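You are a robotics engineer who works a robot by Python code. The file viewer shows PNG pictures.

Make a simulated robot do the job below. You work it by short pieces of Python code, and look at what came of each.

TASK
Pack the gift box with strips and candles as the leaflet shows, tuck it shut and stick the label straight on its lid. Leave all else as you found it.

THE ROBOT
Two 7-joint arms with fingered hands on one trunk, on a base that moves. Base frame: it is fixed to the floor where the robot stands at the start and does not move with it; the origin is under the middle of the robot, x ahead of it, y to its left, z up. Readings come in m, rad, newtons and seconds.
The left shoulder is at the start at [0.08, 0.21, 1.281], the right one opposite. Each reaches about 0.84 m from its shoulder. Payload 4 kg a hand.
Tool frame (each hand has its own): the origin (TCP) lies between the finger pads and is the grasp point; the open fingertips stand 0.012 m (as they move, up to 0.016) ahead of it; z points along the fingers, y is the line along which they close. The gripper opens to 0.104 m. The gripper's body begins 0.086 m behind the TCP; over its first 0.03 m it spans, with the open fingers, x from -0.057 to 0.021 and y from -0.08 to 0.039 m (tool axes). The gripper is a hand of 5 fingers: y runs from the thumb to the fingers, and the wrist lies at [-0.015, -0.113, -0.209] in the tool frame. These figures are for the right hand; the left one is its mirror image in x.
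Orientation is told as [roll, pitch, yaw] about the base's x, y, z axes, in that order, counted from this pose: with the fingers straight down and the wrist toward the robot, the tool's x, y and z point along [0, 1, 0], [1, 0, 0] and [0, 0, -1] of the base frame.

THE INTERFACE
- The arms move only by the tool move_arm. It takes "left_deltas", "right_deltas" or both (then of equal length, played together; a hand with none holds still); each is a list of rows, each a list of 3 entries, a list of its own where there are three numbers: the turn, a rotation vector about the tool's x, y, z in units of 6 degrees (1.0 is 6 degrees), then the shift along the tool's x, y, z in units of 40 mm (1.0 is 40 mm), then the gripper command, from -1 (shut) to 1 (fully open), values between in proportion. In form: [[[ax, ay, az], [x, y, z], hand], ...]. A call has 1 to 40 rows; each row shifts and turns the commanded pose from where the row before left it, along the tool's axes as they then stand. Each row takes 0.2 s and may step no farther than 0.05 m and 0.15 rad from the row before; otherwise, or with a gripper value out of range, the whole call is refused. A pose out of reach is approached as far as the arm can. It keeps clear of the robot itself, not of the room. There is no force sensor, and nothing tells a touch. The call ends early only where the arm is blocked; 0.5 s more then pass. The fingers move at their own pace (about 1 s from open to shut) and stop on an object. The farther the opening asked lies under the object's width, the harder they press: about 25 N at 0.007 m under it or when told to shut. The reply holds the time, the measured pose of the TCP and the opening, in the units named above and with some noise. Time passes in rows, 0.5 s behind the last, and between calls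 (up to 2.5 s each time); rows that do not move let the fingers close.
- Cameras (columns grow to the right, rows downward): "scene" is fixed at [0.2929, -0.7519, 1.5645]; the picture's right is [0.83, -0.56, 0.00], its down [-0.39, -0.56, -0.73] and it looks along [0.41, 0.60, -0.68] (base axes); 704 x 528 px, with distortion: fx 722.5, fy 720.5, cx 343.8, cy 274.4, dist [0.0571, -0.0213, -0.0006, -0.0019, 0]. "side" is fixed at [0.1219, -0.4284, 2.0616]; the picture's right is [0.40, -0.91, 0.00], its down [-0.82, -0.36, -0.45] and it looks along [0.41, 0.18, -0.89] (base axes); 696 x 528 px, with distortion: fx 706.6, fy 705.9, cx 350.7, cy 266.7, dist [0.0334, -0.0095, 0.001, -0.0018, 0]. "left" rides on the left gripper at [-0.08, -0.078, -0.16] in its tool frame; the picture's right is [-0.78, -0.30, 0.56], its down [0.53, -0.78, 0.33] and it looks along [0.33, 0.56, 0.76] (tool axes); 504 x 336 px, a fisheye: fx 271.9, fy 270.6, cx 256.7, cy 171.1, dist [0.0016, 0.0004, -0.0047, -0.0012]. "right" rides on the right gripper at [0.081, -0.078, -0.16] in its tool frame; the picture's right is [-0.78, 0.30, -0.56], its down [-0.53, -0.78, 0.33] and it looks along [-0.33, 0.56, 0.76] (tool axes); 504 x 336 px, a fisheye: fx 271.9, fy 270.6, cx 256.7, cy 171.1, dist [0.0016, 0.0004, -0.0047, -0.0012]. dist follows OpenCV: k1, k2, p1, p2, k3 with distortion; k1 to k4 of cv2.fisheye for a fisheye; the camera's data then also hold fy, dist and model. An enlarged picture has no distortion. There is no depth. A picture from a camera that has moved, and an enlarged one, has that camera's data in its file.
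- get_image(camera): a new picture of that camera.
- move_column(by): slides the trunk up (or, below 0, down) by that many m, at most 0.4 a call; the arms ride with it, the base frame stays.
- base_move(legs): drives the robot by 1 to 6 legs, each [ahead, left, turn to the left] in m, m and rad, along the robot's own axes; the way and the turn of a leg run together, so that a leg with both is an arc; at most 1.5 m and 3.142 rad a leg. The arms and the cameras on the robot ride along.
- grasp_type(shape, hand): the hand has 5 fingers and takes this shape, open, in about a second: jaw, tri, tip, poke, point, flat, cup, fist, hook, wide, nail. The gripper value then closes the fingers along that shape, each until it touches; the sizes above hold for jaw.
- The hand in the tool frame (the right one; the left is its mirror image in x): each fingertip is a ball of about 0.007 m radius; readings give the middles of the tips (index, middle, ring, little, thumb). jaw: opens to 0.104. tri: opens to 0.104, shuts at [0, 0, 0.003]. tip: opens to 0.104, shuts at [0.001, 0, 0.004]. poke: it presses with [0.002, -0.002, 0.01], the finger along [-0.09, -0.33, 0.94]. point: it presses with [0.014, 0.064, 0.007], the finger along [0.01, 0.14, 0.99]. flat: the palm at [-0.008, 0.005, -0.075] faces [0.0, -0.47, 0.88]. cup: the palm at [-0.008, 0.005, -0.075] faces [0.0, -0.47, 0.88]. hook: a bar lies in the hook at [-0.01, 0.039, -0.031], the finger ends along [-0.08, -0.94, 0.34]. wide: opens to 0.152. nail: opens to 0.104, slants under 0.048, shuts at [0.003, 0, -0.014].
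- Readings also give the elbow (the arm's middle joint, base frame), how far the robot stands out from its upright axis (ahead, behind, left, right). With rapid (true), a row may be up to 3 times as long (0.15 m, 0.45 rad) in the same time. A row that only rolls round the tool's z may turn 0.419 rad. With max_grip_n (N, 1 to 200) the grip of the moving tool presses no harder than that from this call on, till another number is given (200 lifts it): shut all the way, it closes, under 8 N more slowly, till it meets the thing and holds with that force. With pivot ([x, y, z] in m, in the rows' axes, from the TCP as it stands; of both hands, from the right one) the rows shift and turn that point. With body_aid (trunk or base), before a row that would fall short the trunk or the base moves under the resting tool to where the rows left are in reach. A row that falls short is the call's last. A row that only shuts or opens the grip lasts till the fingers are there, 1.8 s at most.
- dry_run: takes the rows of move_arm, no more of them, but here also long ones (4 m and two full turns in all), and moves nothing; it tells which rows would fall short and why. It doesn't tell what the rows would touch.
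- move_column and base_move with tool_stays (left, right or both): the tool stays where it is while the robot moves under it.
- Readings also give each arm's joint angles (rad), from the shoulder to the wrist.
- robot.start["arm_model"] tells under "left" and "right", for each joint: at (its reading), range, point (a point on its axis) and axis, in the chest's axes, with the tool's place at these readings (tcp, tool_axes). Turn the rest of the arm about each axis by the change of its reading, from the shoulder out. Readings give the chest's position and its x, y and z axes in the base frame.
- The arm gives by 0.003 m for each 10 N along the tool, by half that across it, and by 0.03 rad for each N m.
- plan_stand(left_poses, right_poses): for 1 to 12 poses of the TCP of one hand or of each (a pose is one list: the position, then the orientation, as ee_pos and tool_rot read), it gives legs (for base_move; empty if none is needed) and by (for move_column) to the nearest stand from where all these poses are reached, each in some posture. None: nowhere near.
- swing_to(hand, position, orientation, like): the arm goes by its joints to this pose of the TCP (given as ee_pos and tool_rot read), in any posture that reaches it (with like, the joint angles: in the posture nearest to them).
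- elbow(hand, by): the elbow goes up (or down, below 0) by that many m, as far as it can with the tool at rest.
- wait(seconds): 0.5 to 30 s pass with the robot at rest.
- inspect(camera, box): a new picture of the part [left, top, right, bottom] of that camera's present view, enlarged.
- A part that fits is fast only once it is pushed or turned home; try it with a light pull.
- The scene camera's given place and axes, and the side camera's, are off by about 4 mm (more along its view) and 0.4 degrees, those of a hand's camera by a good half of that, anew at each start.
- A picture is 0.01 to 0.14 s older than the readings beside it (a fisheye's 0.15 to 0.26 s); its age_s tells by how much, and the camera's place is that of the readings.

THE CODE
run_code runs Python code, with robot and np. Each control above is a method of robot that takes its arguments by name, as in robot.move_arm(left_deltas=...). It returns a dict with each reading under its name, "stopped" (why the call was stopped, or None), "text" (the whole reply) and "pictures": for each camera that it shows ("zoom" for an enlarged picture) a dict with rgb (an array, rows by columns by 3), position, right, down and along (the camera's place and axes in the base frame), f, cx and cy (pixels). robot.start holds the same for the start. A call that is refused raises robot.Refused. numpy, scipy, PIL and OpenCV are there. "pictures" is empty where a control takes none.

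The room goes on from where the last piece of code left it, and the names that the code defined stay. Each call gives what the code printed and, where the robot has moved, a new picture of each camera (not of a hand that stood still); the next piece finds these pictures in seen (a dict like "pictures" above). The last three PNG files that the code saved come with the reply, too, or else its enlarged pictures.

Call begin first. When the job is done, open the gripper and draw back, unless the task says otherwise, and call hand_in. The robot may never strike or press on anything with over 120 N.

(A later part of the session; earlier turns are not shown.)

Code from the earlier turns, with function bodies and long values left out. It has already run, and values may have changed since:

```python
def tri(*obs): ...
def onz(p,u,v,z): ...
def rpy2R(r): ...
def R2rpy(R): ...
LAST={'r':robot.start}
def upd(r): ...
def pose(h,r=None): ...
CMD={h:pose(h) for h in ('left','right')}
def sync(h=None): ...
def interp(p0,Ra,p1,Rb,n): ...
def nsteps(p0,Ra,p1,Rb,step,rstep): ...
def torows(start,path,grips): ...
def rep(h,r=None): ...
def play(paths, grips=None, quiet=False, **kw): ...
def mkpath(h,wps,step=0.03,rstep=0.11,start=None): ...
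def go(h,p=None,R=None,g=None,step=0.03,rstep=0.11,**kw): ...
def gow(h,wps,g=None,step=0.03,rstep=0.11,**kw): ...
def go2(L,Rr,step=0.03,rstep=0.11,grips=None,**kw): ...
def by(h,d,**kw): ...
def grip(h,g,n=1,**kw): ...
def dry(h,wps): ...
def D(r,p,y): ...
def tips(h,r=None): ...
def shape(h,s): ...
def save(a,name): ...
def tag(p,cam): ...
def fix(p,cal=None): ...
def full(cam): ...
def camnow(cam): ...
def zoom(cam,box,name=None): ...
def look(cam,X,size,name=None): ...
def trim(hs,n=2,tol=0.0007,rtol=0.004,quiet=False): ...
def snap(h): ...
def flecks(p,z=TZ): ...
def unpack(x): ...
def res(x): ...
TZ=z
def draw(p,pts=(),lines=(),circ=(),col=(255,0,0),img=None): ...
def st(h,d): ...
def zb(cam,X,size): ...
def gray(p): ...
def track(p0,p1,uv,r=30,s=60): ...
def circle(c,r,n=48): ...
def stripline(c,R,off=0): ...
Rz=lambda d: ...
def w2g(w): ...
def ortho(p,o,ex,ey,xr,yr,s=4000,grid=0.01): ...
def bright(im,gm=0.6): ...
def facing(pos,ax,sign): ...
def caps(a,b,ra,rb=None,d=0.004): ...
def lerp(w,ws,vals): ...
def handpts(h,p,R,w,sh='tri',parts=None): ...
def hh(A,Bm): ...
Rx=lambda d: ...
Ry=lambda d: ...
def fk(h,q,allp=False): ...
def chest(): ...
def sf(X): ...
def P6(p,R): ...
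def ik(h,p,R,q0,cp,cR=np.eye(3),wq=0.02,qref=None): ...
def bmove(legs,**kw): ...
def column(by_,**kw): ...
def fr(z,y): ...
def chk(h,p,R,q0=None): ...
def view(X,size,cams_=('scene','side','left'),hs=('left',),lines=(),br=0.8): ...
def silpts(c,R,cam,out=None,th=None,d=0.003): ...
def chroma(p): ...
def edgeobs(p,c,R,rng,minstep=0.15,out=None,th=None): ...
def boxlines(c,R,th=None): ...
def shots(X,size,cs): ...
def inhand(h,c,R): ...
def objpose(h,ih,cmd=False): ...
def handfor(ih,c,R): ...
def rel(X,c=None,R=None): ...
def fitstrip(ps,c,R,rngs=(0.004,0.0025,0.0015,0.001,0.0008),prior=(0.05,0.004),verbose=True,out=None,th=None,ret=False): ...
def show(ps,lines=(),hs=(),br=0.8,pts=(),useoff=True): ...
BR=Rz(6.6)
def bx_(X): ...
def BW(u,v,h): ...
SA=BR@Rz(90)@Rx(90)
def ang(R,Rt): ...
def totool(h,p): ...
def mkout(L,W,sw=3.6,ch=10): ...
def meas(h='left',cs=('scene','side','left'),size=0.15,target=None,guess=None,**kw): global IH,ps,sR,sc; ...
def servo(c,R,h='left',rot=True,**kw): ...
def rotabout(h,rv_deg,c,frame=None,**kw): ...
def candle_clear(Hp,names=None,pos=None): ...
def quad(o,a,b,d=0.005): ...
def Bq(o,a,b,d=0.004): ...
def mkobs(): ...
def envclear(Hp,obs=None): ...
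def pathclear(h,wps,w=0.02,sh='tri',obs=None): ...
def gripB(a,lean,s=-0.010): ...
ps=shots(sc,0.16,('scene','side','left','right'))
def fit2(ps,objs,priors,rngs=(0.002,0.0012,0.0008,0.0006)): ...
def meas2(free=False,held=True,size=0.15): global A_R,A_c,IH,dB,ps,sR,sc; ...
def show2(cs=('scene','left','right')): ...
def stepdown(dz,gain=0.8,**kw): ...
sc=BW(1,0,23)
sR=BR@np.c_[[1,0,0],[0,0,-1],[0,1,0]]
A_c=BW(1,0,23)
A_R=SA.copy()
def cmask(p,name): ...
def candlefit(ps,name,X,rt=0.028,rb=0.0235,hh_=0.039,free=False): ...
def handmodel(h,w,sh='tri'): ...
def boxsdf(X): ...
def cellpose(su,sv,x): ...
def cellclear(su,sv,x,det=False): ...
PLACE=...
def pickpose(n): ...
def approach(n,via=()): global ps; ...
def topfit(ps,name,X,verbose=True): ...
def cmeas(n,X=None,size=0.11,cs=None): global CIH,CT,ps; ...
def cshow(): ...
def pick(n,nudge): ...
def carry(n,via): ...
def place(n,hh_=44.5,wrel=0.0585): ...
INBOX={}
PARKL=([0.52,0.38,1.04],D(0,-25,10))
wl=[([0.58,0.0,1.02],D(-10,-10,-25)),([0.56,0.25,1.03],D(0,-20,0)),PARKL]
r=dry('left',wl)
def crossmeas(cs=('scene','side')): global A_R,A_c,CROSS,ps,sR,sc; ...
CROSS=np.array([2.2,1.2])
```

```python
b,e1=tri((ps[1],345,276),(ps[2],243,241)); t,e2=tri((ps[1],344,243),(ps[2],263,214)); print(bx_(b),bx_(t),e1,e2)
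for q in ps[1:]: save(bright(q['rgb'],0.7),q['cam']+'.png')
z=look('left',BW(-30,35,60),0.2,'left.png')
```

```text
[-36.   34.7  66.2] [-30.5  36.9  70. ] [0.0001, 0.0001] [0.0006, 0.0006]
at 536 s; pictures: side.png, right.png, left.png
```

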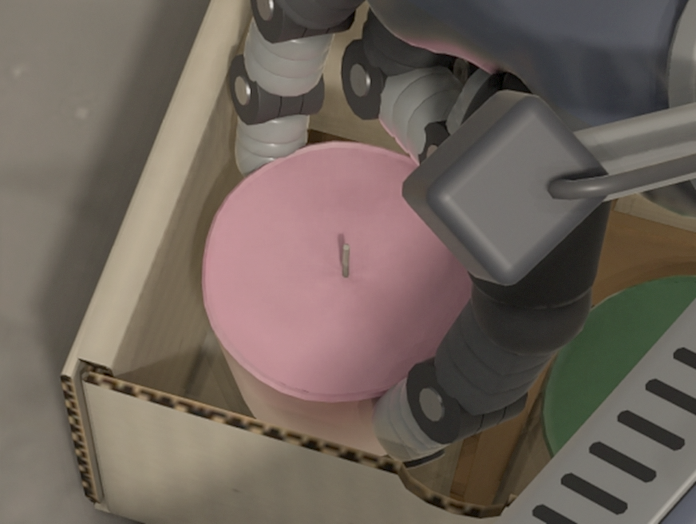

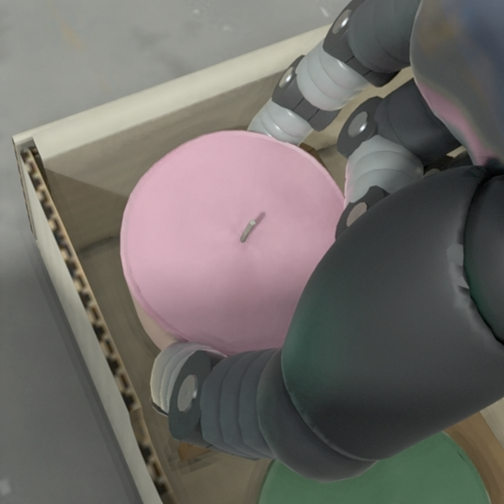

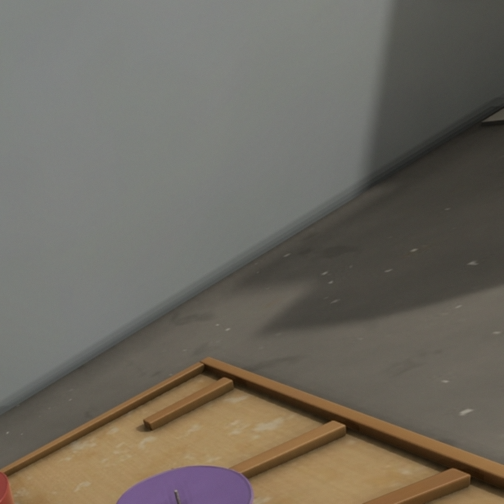

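```python
INBOX['pink']=place('pink',hh_=45)
```

```text
pink top [ 0.612  -0.1392  0.891 ] box [-31.6  35.7  51.3] [('scene', 0), ('side', 108), ('right', 60)]
  tips rel top [[18.4, 27.2, -5.3], [-23.1, -25.5, -4.2]] w 0.0496
pink top [ 0.611  -0.1402  0.8844] box [-32.7  34.8  44.7] [('scene', 0), ('side', 106), ('right', 39)]
  tips rel top [[18.4, 26.3, -5.3], [-23.1, -26.5, -4.1]] w 0.0496
pink top [ 0.6099 -0.1403  0.8835] box [-33.8  34.8  43.8] [('scene', 0), ('side', 95), ('right', 54)]
  tips rel top [[22.5, 29.2, -3.3], [-23.1, -27.0, -3.5]] w 0.06
pink top [ 0.6105 -0.1395  0.8814] box [-33.1  35.5  41.7] [('scene', 15), ('side', 103), ('right', 79)]
  tips rel top [[22.9, 27.7, 15.6], [-22.8, -28.5, 15.2]] w 0.06
pink top [ 0.6102 -0.1402  0.8828] box [-33.5  34.9  43. ] [('scene', 68), ('side', 62), ('right', 21)]
  tips rel top [[15.3, 29.1, 89.4], [-30.4, -27.1, 89.0]] w 0.0602
at 546 s; pictures: scene, right, side, scene.png, side.png, right.png
```

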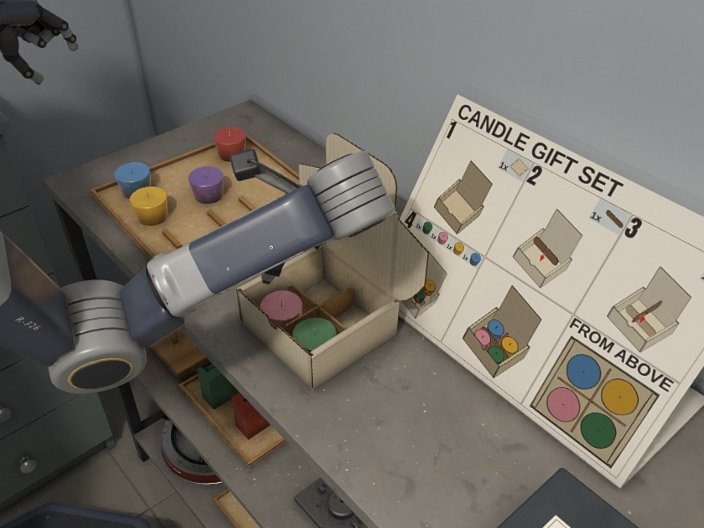

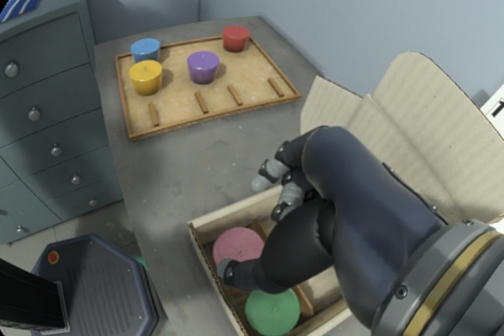

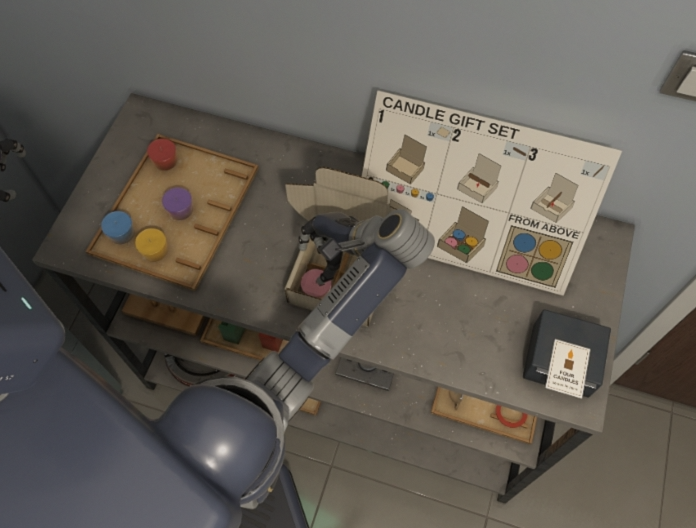

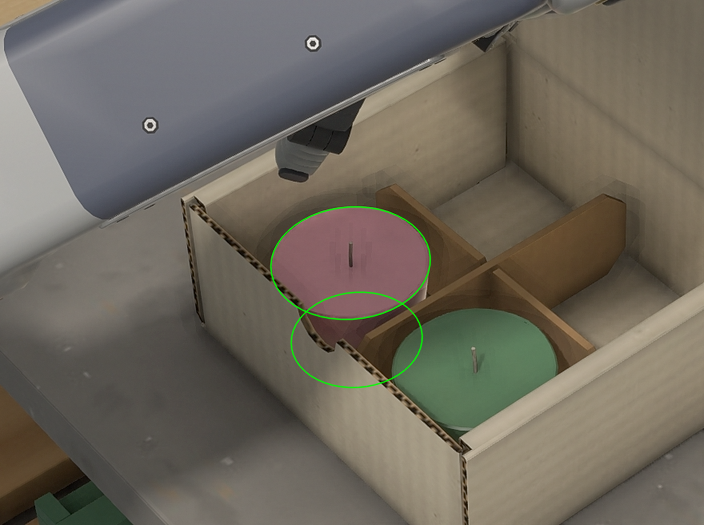

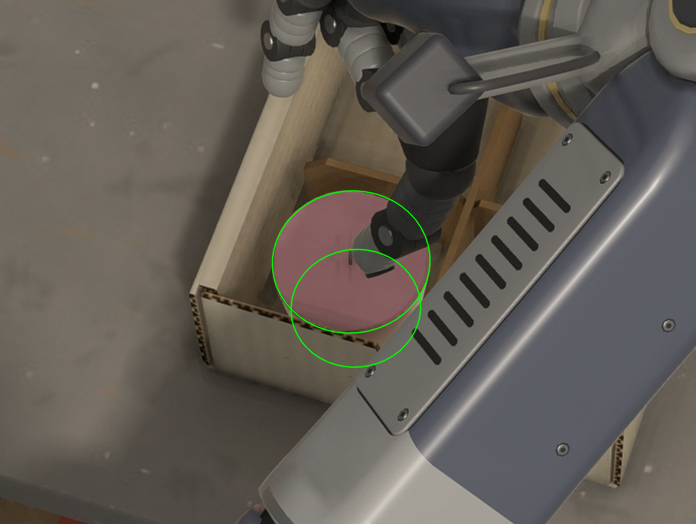

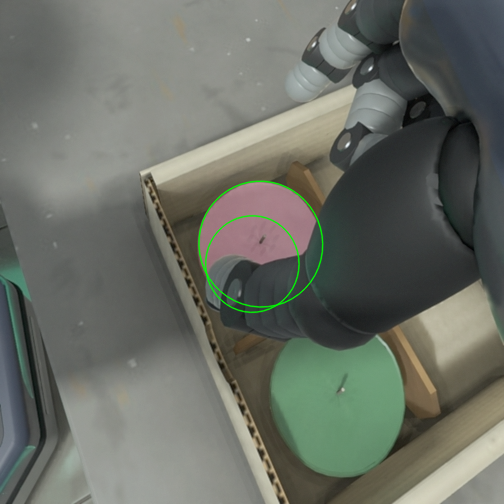

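```python
go('left',[0.55,0.42,1.08],D(0,-30,10))
p,R=pickpose('yellow'); print(hh(handpts('right',p+[0,0,0.08],R,0.07,'tip'),handpts('left',*CMD['left'],0.06,'tip')))
approach('yellow',via=[([0.59,0.0,1.0],D(5,0,35))])
```

```text
left pos [0.5504 0.4185 1.0829] rpy [  0.1 -30.   10. ] w 0.0589 err mm [ 0.4 -1.5  2.9] deg [ 0.  0. -0.] q [ 0.4   0.3   0.73  2.1   0.7  -1.54 -0.73]
(0.0314, 'wrist', 'cam')
every row is in reach
right fingertips at the last pose, as now bent (base frame): [[0.593, 0.197, 0.882], [0.551, 0.192, 0.932], [0.553, 0.181, 0.946], [0.555, 0.174, 0.957], [0.527, 0.166, 0.882]]
clear (0.0339, 'table', 'thumb')
tips rel [[ 38.2  16.   -7.5]
 [-40.3 -20.7  -7. ]] mid [-1.1 -2.4 -7.3]
at 555 s; pictures: scene, right, left, side, scene.png, side.png, right.png
```

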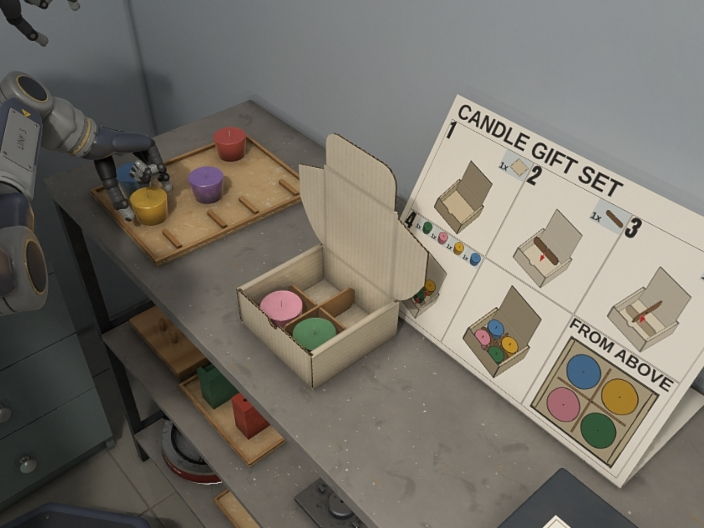

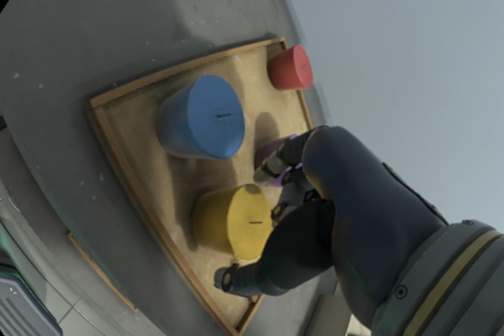

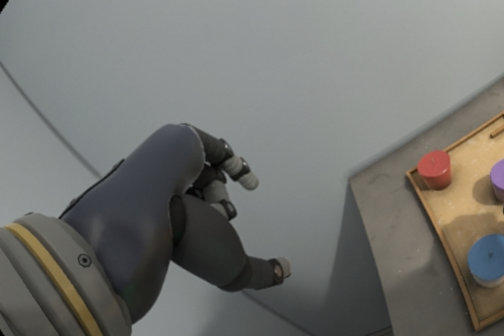

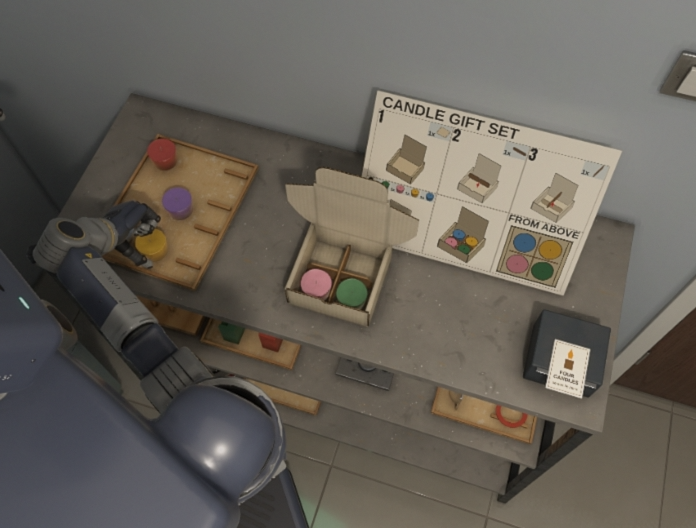

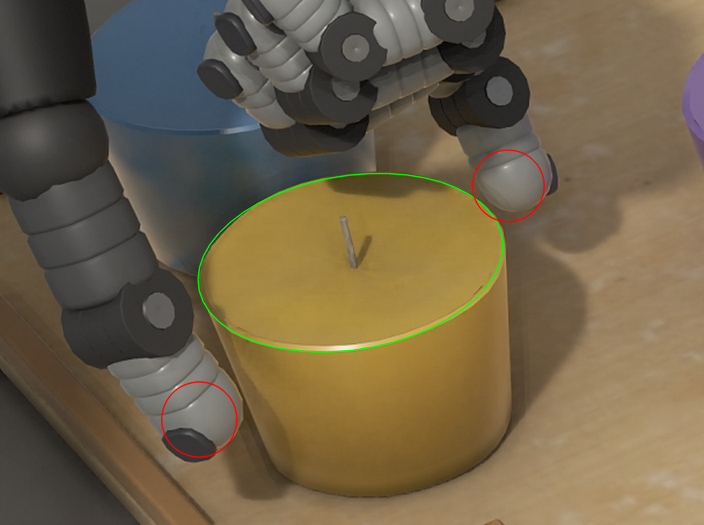

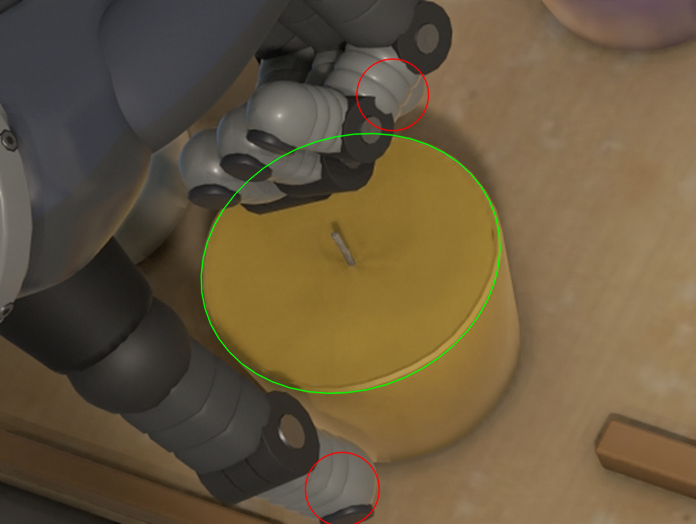

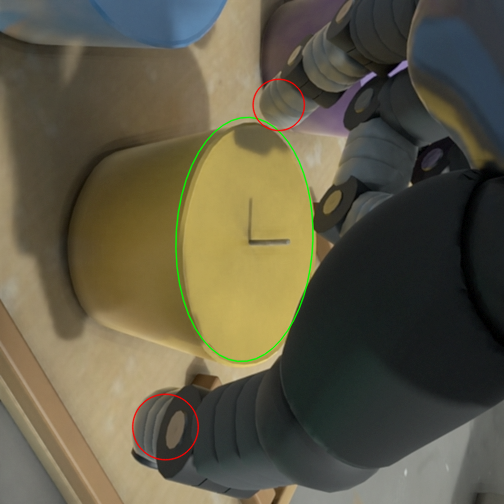

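```python
crossmeas()
pick('yellow',[0,1.3,1.8])
if LAST['r']['right_gripper_width']>0.045:
    CROSS=np.array([min(CROSS[0],2.0),np.clip(CROSS[1],0,1.0)]); PLACE['yellow'][3]=33.5
    carry('yellow',[[0.59,0.0,0.968],[0.61,-0.13,0.968]])
```

```text
cross [2.8 1.2] [ 2.8  1.7 23.1] [ 2.5  1.2 23.6] [-0.12  0.11  0.59] [-0.12 -0.02 -0.3 ]
w 0.0505
yellow top [0.5596 0.1815 0.8993] box [-46.8 360.3  59.5] [('scene', 102), ('side', 107), ('right', 0)]
  tips rel top [[28.6, 14.0, -4.3], [-30.7, -13.4, -2.7]] w 0.0505
every row is in reach
right fingertips at the last pose, as now bent (base frame): [[0.706, -0.174, 0.881], [0.67, -0.191, 0.942], [0.678, -0.2, 0.954], [0.685, -0.206, 0.964], [0.665, -0.226, 0.882]]
clear (0.0055, 'lid', 'palm')
yellow top [ 0.6892 -0.2009  0.9627] box [ 38.  -34.5 122.9] [('scene', 95), ('side', 19), ('right', 0)]
  tips rel top [[18.8, 26.1, -5.2], [-20.9, -25.8, -3.6]] w 0.05
yellow top [ 0.6848 -0.1994  0.9249] box [ 33.8 -32.5  85.2] [('scene', 98), ('side', 33), ('right', 0)]
  tips rel top [[17.8, 25.9, -4.9], [-22.0, -25.9, -3.3]] w 0.05
yellow top [ 0.6879 -0.1991  0.9023] box [ 36.9 -32.6  62.5] [('scene', 98), ('side', 36), ('right', 0)]
  tips rel top [[16.5, 25.4, -4.2], [-23.2, -26.5, -2.4]] w 0.05
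target [ 35.5 -33.3  48. ]
at 572 s; pictures: scene, right, side, scene.png, side.png, right.png
```

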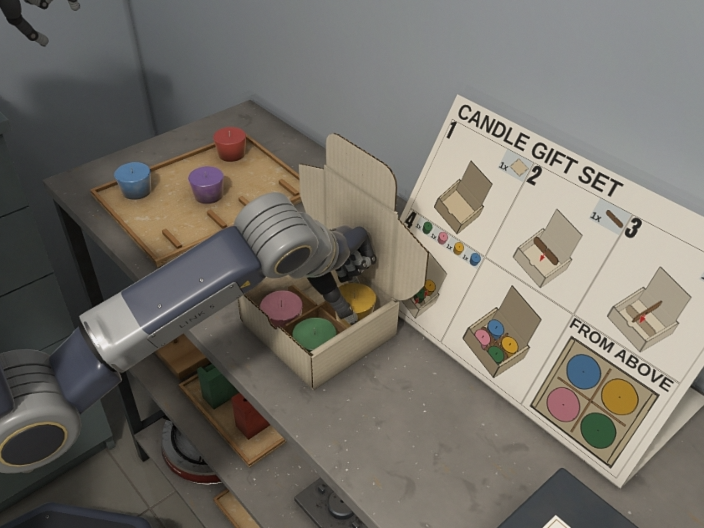

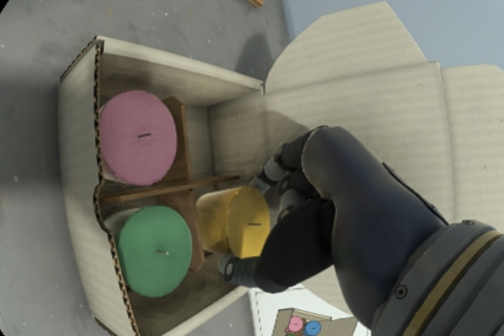

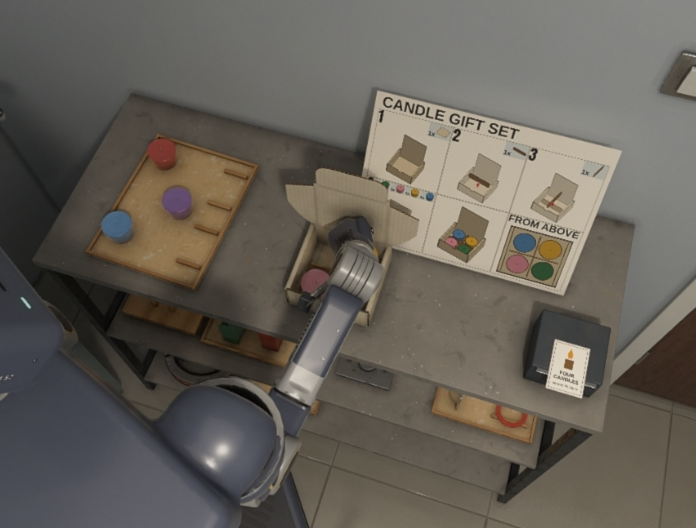

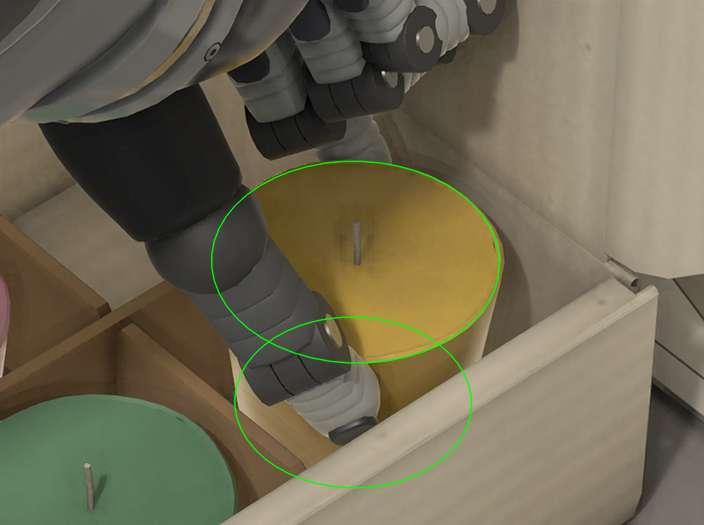

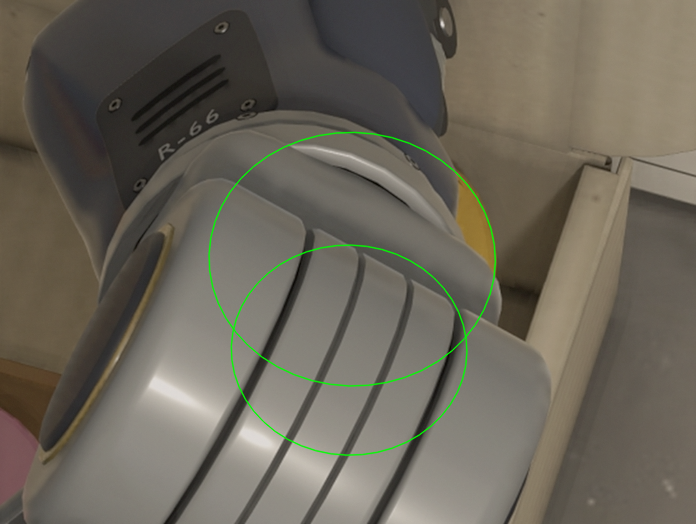

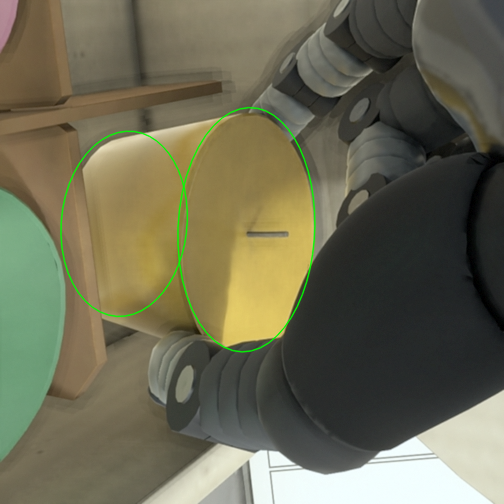

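```python
INBOX['yellow']=place('yellow',hh_=45)
```

```text
yellow top [ 0.6866 -0.2004  0.8909] box [ 35.5 -33.7  51.1] [('scene', 100), ('side', 41), ('right', 0)]
  tips rel top [[18.2, 25.7, -4.5], [-21.4, -26.2, -2.7]] w 0.05
yellow top [ 0.6857 -0.2004  0.8843] box [ 34.6 -33.6  44.6] [('scene', 102), ('side', 44)]
  tips rel top [[16.9, 26.3, -4.4], [-23.0, -25.8, -3.0]] w 0.0498
yellow top [ 0.6851 -0.2     0.8818] box [ 34.  -33.2  42.1] [('scene', 99), ('side', 37), ('right', 0)]
  tips rel top [[20.8, 29.6, -1.7], [-24.0, -28.5, 0.0]] w 0.06
yellow top [ 0.6849 -0.2003  0.8819] box [ 33.8 -33.4  42.2] [('scene', 93)]
  tips rel top [[22.4, 29.6, 13.5], [-22.5, -28.6, 15.2]] w 0.06
yellow top [ 0.6856 -0.1989  0.8801] box [ 34.6 -32.1  40.3] [('scene', 66), ('right', 9)]
  tips rel top [[10.9, 26.0, 92.6], [-34.0, -32.1, 94.3]] w 0.06
at 582 s; pictures: scene, right, side, scene.png, side.png, right.png
```

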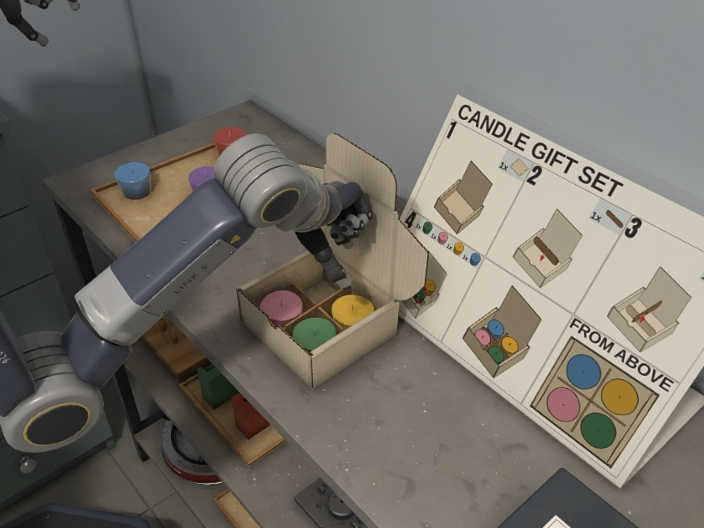

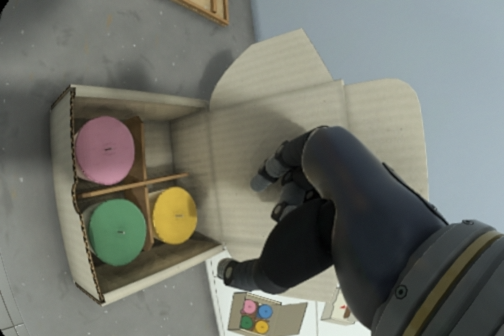

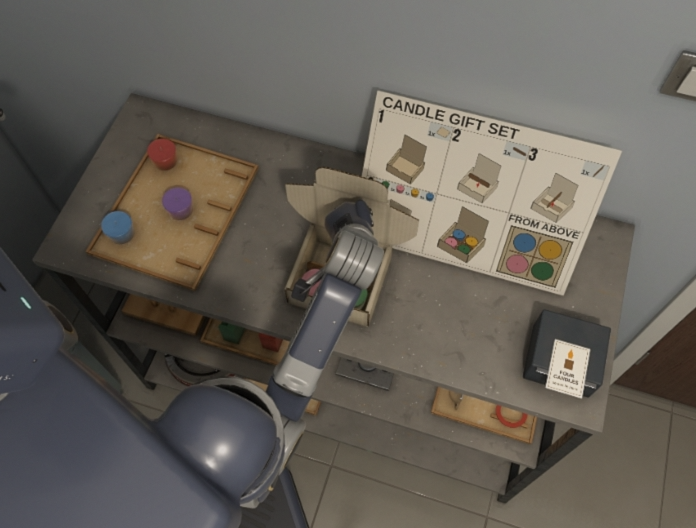

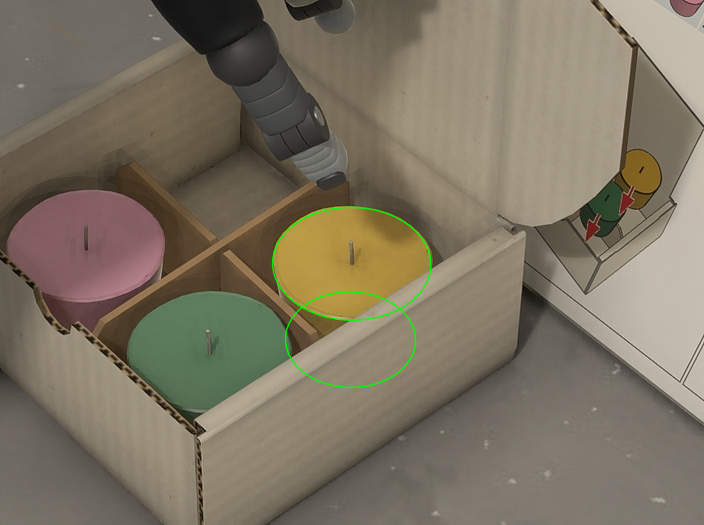

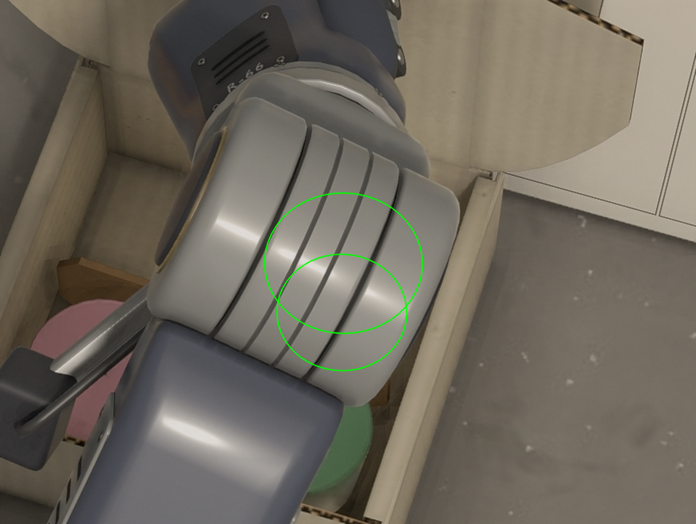

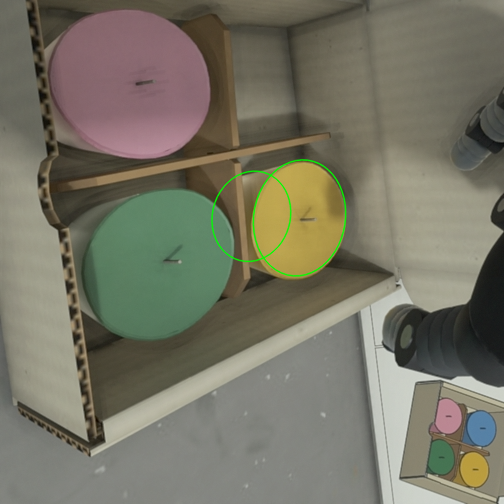

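```python
wr=[([0.62,-0.25,1.02],D(-10,-10,35)),([0.53,-0.44,0.99],D(0,-20,0))]
r=dry('right',wr); print(pathclear('right',wr,0.06,'tip'))
if 'every row' in r['text']:
    gow('right',wr); crossmeas()
    approach('blue',via=[([0.58,0.30,1.02],D(10,-10,-15))])
```

```text
every row is in reach
right fingertips at the last pose, as now bent (base frame): [[0.567, -0.441, 0.996], [0.513, -0.45, 1.03], [0.506, -0.466, 1.037], [0.503, -0.477, 1.042], [0.498, -0.441, 0.972]]
(0.0293, 'lid', 'index')
right pos [ 0.5319 -0.4432  0.9855] rpy [  0.2 -20.1   0.1] w 0.0608 err mm [ 1.9 -3.2 -4.5] deg [ 0.2 -0.1  0.1] q [ 0.18  0.12  0.9   2.    0.76 -1.52 -0.91]
cross [2.6 3.4] [ 2.6  3.6 23.1] [ 2.7  3.4 23.6] [-0.1   0.07 -2.91] [-0.22 -0.11  2.25]
every row is in reach
left fingertips at the last pose, as now bent (base frame): [[0.597, 0.242, 0.882], [0.557, 0.251, 0.932], [0.559, 0.263, 0.946], [0.562, 0.27, 0.956], [0.535, 0.28, 0.883]]
clear (0.0339, 'table', 'thumb')
tips rel [[ 33.8 -23.6  -5.6]
 [-40.3  22.1  -4.7]] mid [-3.3 -0.8 -5.1]
at 591 s; pictures: scene, right, left, side, scene.png, side.png, left.png
```

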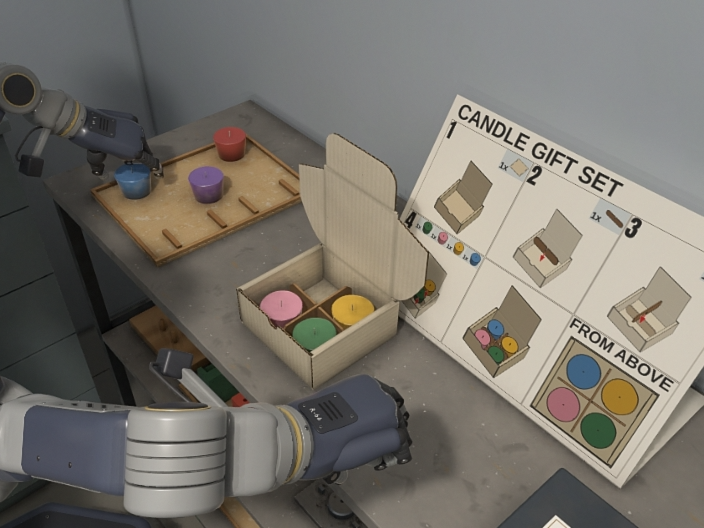

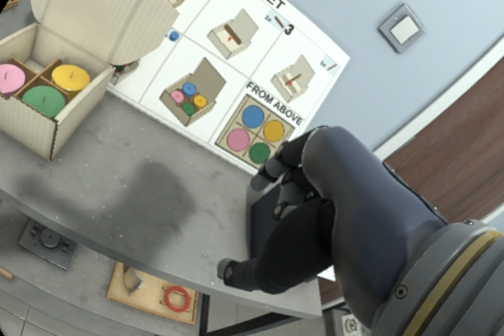

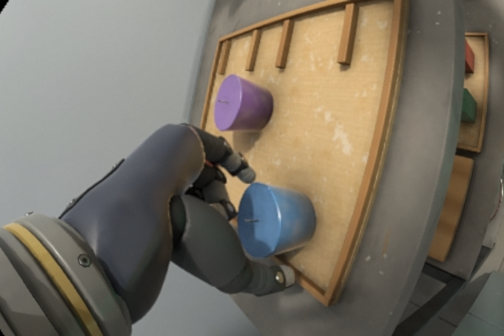

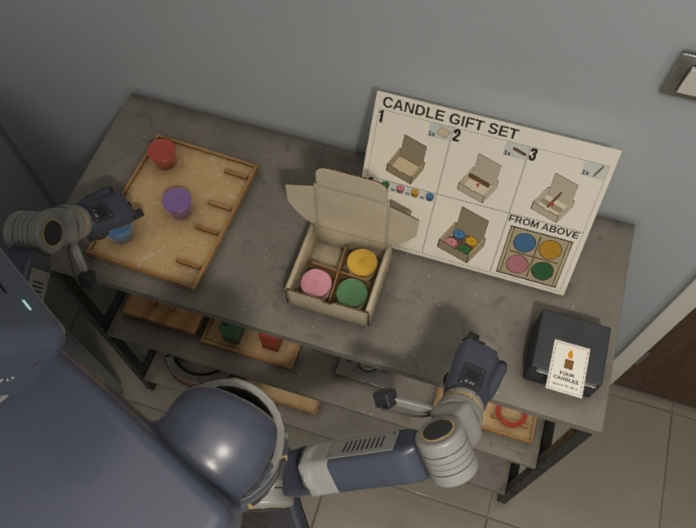

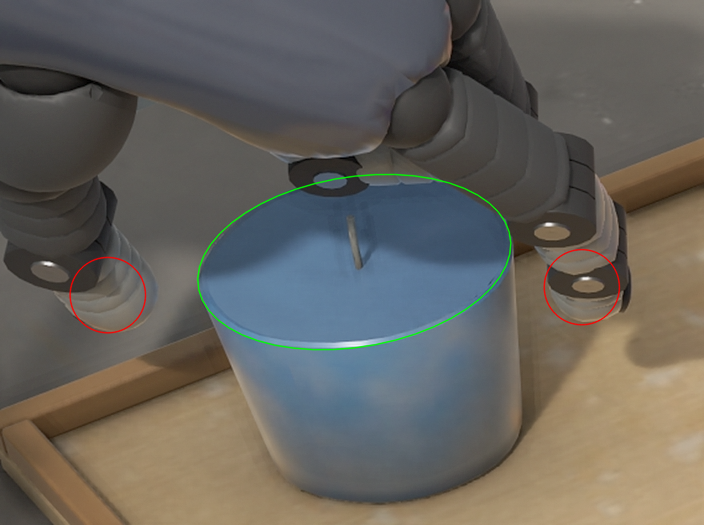

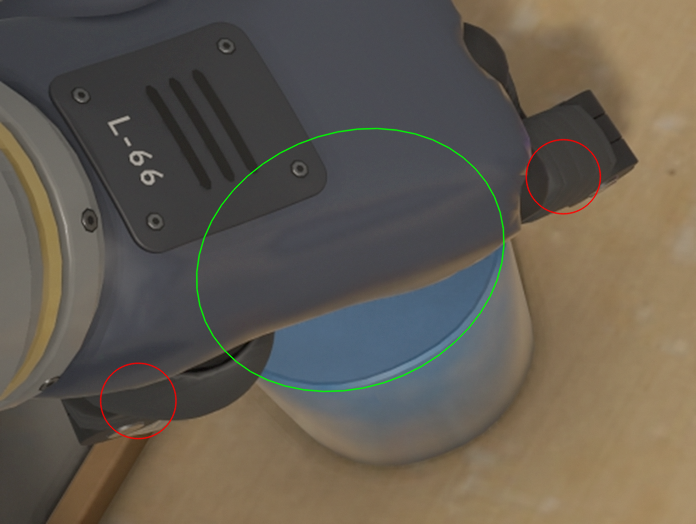

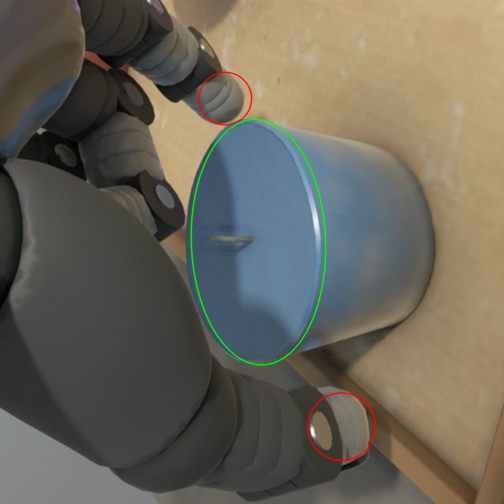

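```python
pick('blue',[2.2,0.8,0])
if LAST['r']['left_gripper_width']>0.045:
    CROSS=np.array([2.0,1.7])
    carry('blue',[[0.59,0.05,0.968],[0.63,-0.11,0.968]])
```

```text
w 0.0494
blue top [0.5671 0.2613 0.8995] box [-30.2 438.6  59.8] [('scene', 86), ('side', 0), ('left', 82)]
  tips rel top [[26.8, -17.6, -5.0], [-28.5, 16.3, -3.1]] w 0.0494
every row is in reach
left fingertips at the last pose, as now bent (base frame): [[0.701, -0.153, 0.881], [0.663, -0.146, 0.942], [0.67, -0.136, 0.956], [0.675, -0.129, 0.964], [0.651, -0.112, 0.882]]
clear (0.0039, 'lid', 'palm')
blue top [ 0.6755 -0.1339  0.9611] box [ 32.   33.6 121.3] [('scene', 58), ('side', 0), ('left', 20)]
  tips rel top [[24.1, -20.6, -3.0], [-26.1, 20.5, -1.3]] w 0.0493
blue top [ 0.6827 -0.1279  0.924 ] box [39.9 38.8 84.3] [('scene', 52), ('side', 0), ('left', 8)]
  tips rel top [[23.0, -22.7, -0.7], [-27.2, 18.4, 1.1]] w 0.0493
blue top [ 0.6782 -0.1304  0.8995] box [35.2 36.8 59.8] [('scene', 44), ('side', 0), ('left', 4)]
  tips rel top [[22.9, -23.3, 1.7], [-27.4, 17.8, 3.4]] w 0.0487
target [36.3 36.  48. ]
at 608 s; pictures: scene, left, side, scene.png, side.png, left.png
```

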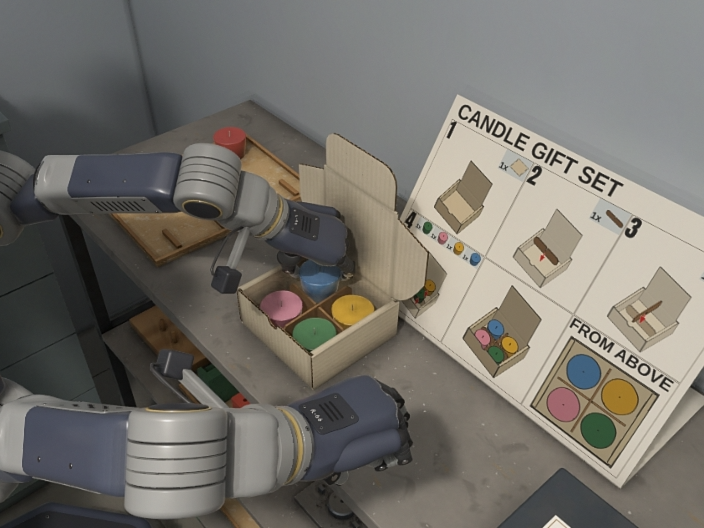

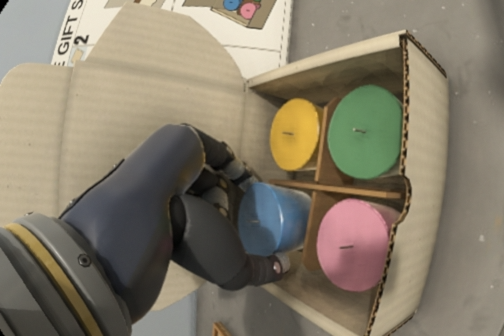

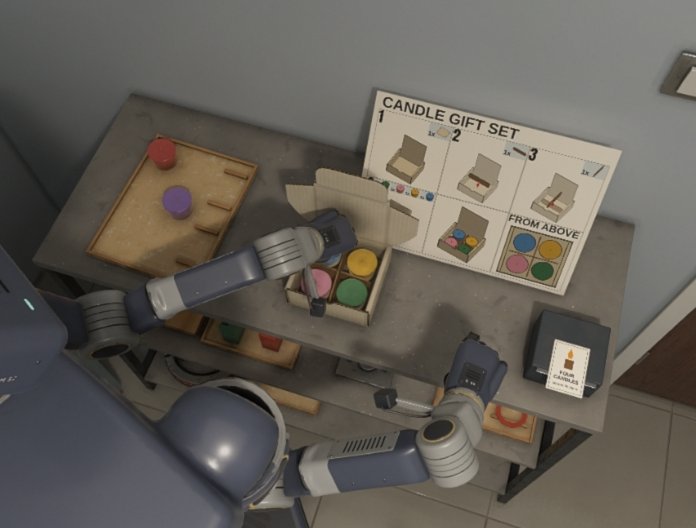

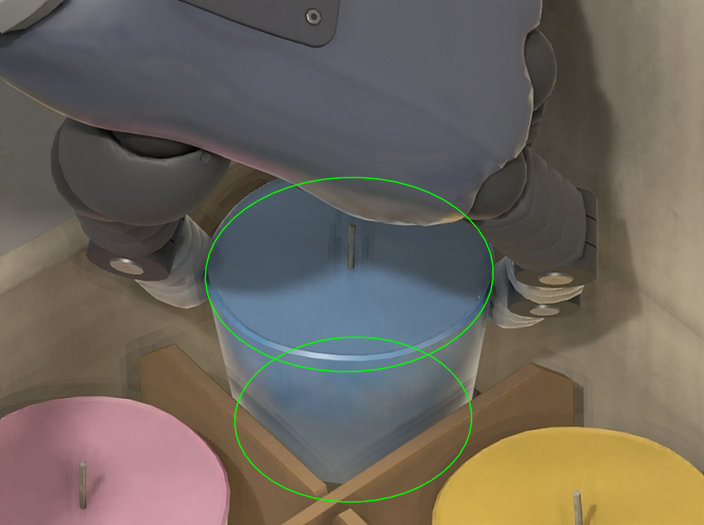

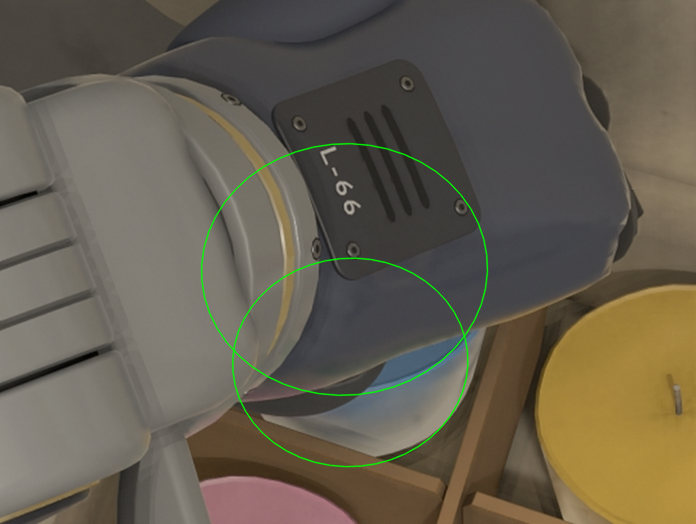

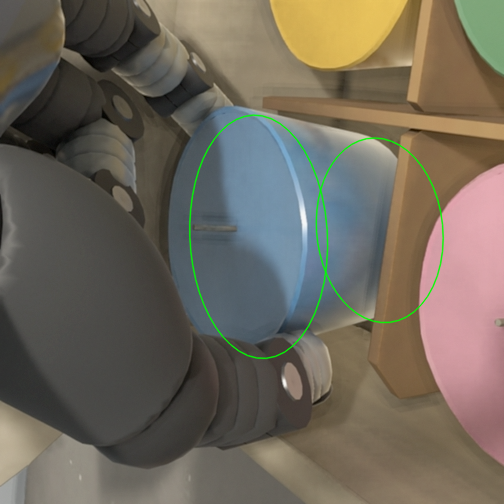

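```python
b,e=tri((ps[0],351,269),(ps[2],237,229)); t,e2=tri((ps[0],351,225),(ps[2],194,228)); print(bx_(b),e,bx_(t),e2)
tp=tips('left')[[0,4]]; print(bx_(tp),bx_(tp.mean(0)))
CT=b+[0,0,0.001]
by('left',BW(36,35.5,52)-CT,step=0.003,quiet=True); upd(robot.wait(seconds=0.6))
print(bx_(tips('left')[[0,4]].mean(0)))
ps=shots(BW(36,35.5,52),0.11,('scene','side','left')); CT=BW(36,35.5,52); cshow()
```

```text
[34.4 35.1 63.2] [0.0007, 0.0007] [34.1 34.4 75.4] [0.0007, 0.0007]
[[55.2 11.  61.4]
 [10.  57.6 63.1]] [32.6 34.3 62.3]
[33.7 35.4 48.8]
at 610 s; pictures: scene, left, side, scene.png, side.png, left.png
```

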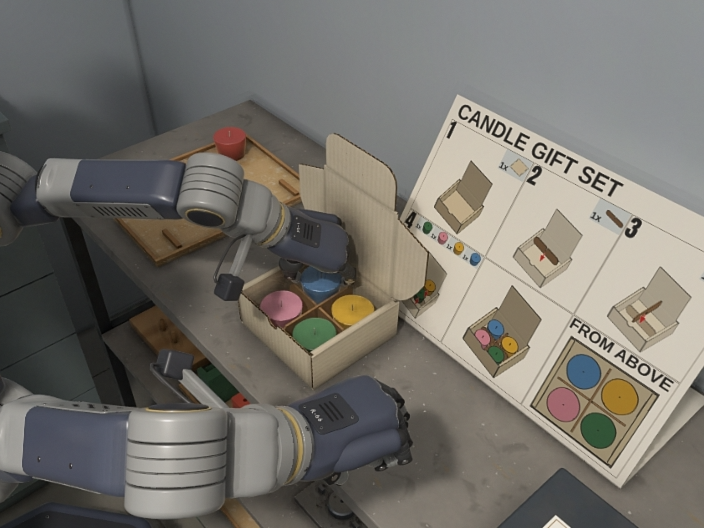

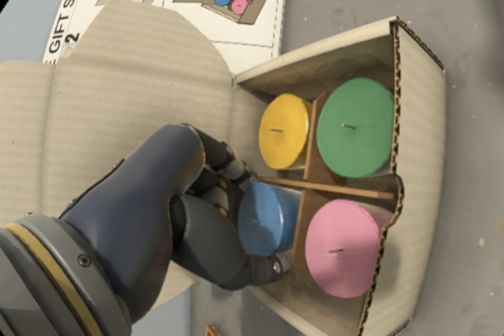

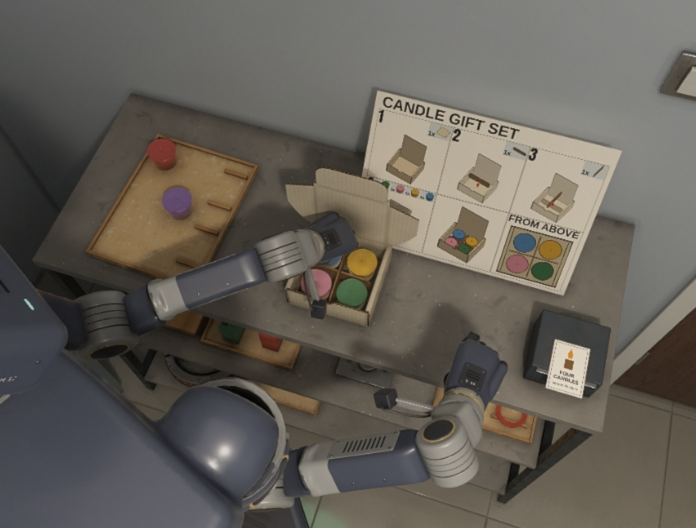

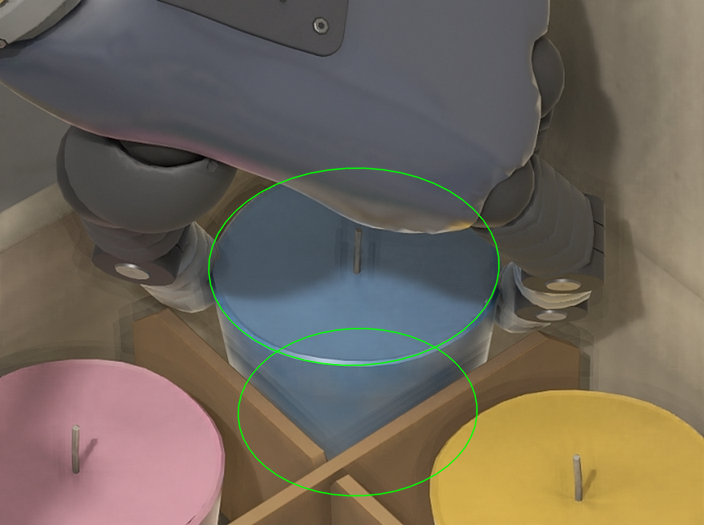

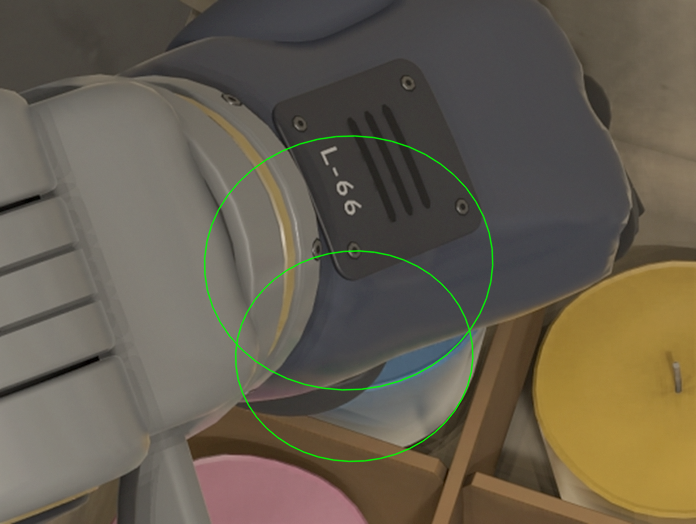

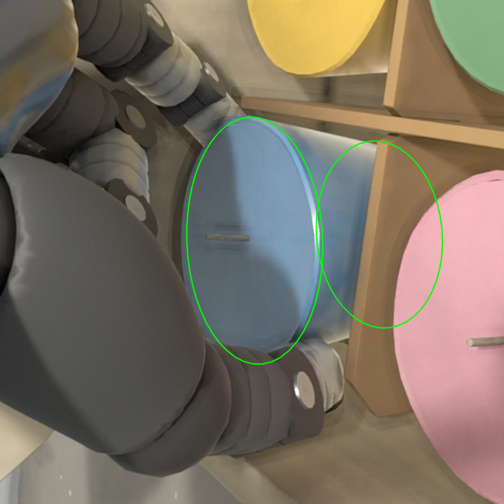

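```python
by('left',BR@[0.0018,0.001,0],quiet=True)
for i in range(3):
    by('left',[0,0,-0.002],quiet=True); print(bx_(tips('left')[[0,4]]).tolist(),bx_(CMD['left'][0]),bx_(pose('left')[0]),LAST['r']['left_gripper_width'])
    if (pose('left')[0]-CMD['left'][0])[2]>0.0035: break
grip('left',w2g(0.0585),n=4,quiet=True); upd(robot.wait(seconds=0.5))
by('left',[0,0,0.015],step=0.003,quiet=True); by('left',BR@[-0.004,0,0.035],step=0.01,quiet=True); by('left',[-0.02,0,0.04],step=0.02,quiet=True)
go('left',[0.58,0.04,1.02],D(0,-10,-30))
crossmeas(('scene','side','left'))
pc=shots(BW(0,0,40),0.17,('scene','side','left')); L=boxlines(A_c,A_R)+boxlines(sc,sR)
INBOX['blue']=BW(37,36,42.5)
for n in INBOX:
    X=INBOX[n].copy(); X[2]=TZ+0.0425; INBOX[n]=topfit(pc[:2],n,X); L.append(circle(INBOX[n],0.0284))
show(pc,L,useoff=False)
```

```text
[[57.9, 13.7, 46.1], [12.8, 60.3, 47.9]] [39.4 34.6 50.9] [35.4 35.2 49.5] 0.0487
[[58.6, 11.8, 43.9], [13.5, 58.5, 45.7]] [39.4 34.6 48.9] [36.1 33.3 47.3] 0.0487
[[58.7, 11.8, 42.5], [13.6, 58.4, 44.3]] [39.4 34.6 46.9] [36.2 33.3 45.9] 0.0487
left pos [0.5789 0.038  1.0202] rpy [  0.1  -9.8 -30.1] w 0.0616 err mm [-1.1 -2.   0.2] deg [ 0.2  0.1 -0.1] q [-0.3   0.2   0.07  2.14  0.21 -1.54 -0.23]
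cross [3. 2.] [ 3.   2.8 23.2] [ 2.6  2.  23.5] [-0.09  0.08 -1.47] [-0.24  0.04 -1.9 ]
green top [ 0.6201 -0.2077  0.8824] box [-31.5 -33.3  42.7] [('scene', 87), ('side', 101)]
pink top [ 0.611  -0.1397  0.8827] box [-32.6  35.3  43. ] [('scene', 80), ('side', 99)]
yellow top [ 0.6846 -0.2006  0.8822] box [ 33.5 -33.7  42.5] [('scene', 77), ('side', 82)]
blue top [ 0.682  -0.1308  0.8827] box [38.9 36.  43. ] [('scene', 67), ('side', 71)]
at 620 s; pictures: scene, left, side, scene.png, side.png, left.png
```

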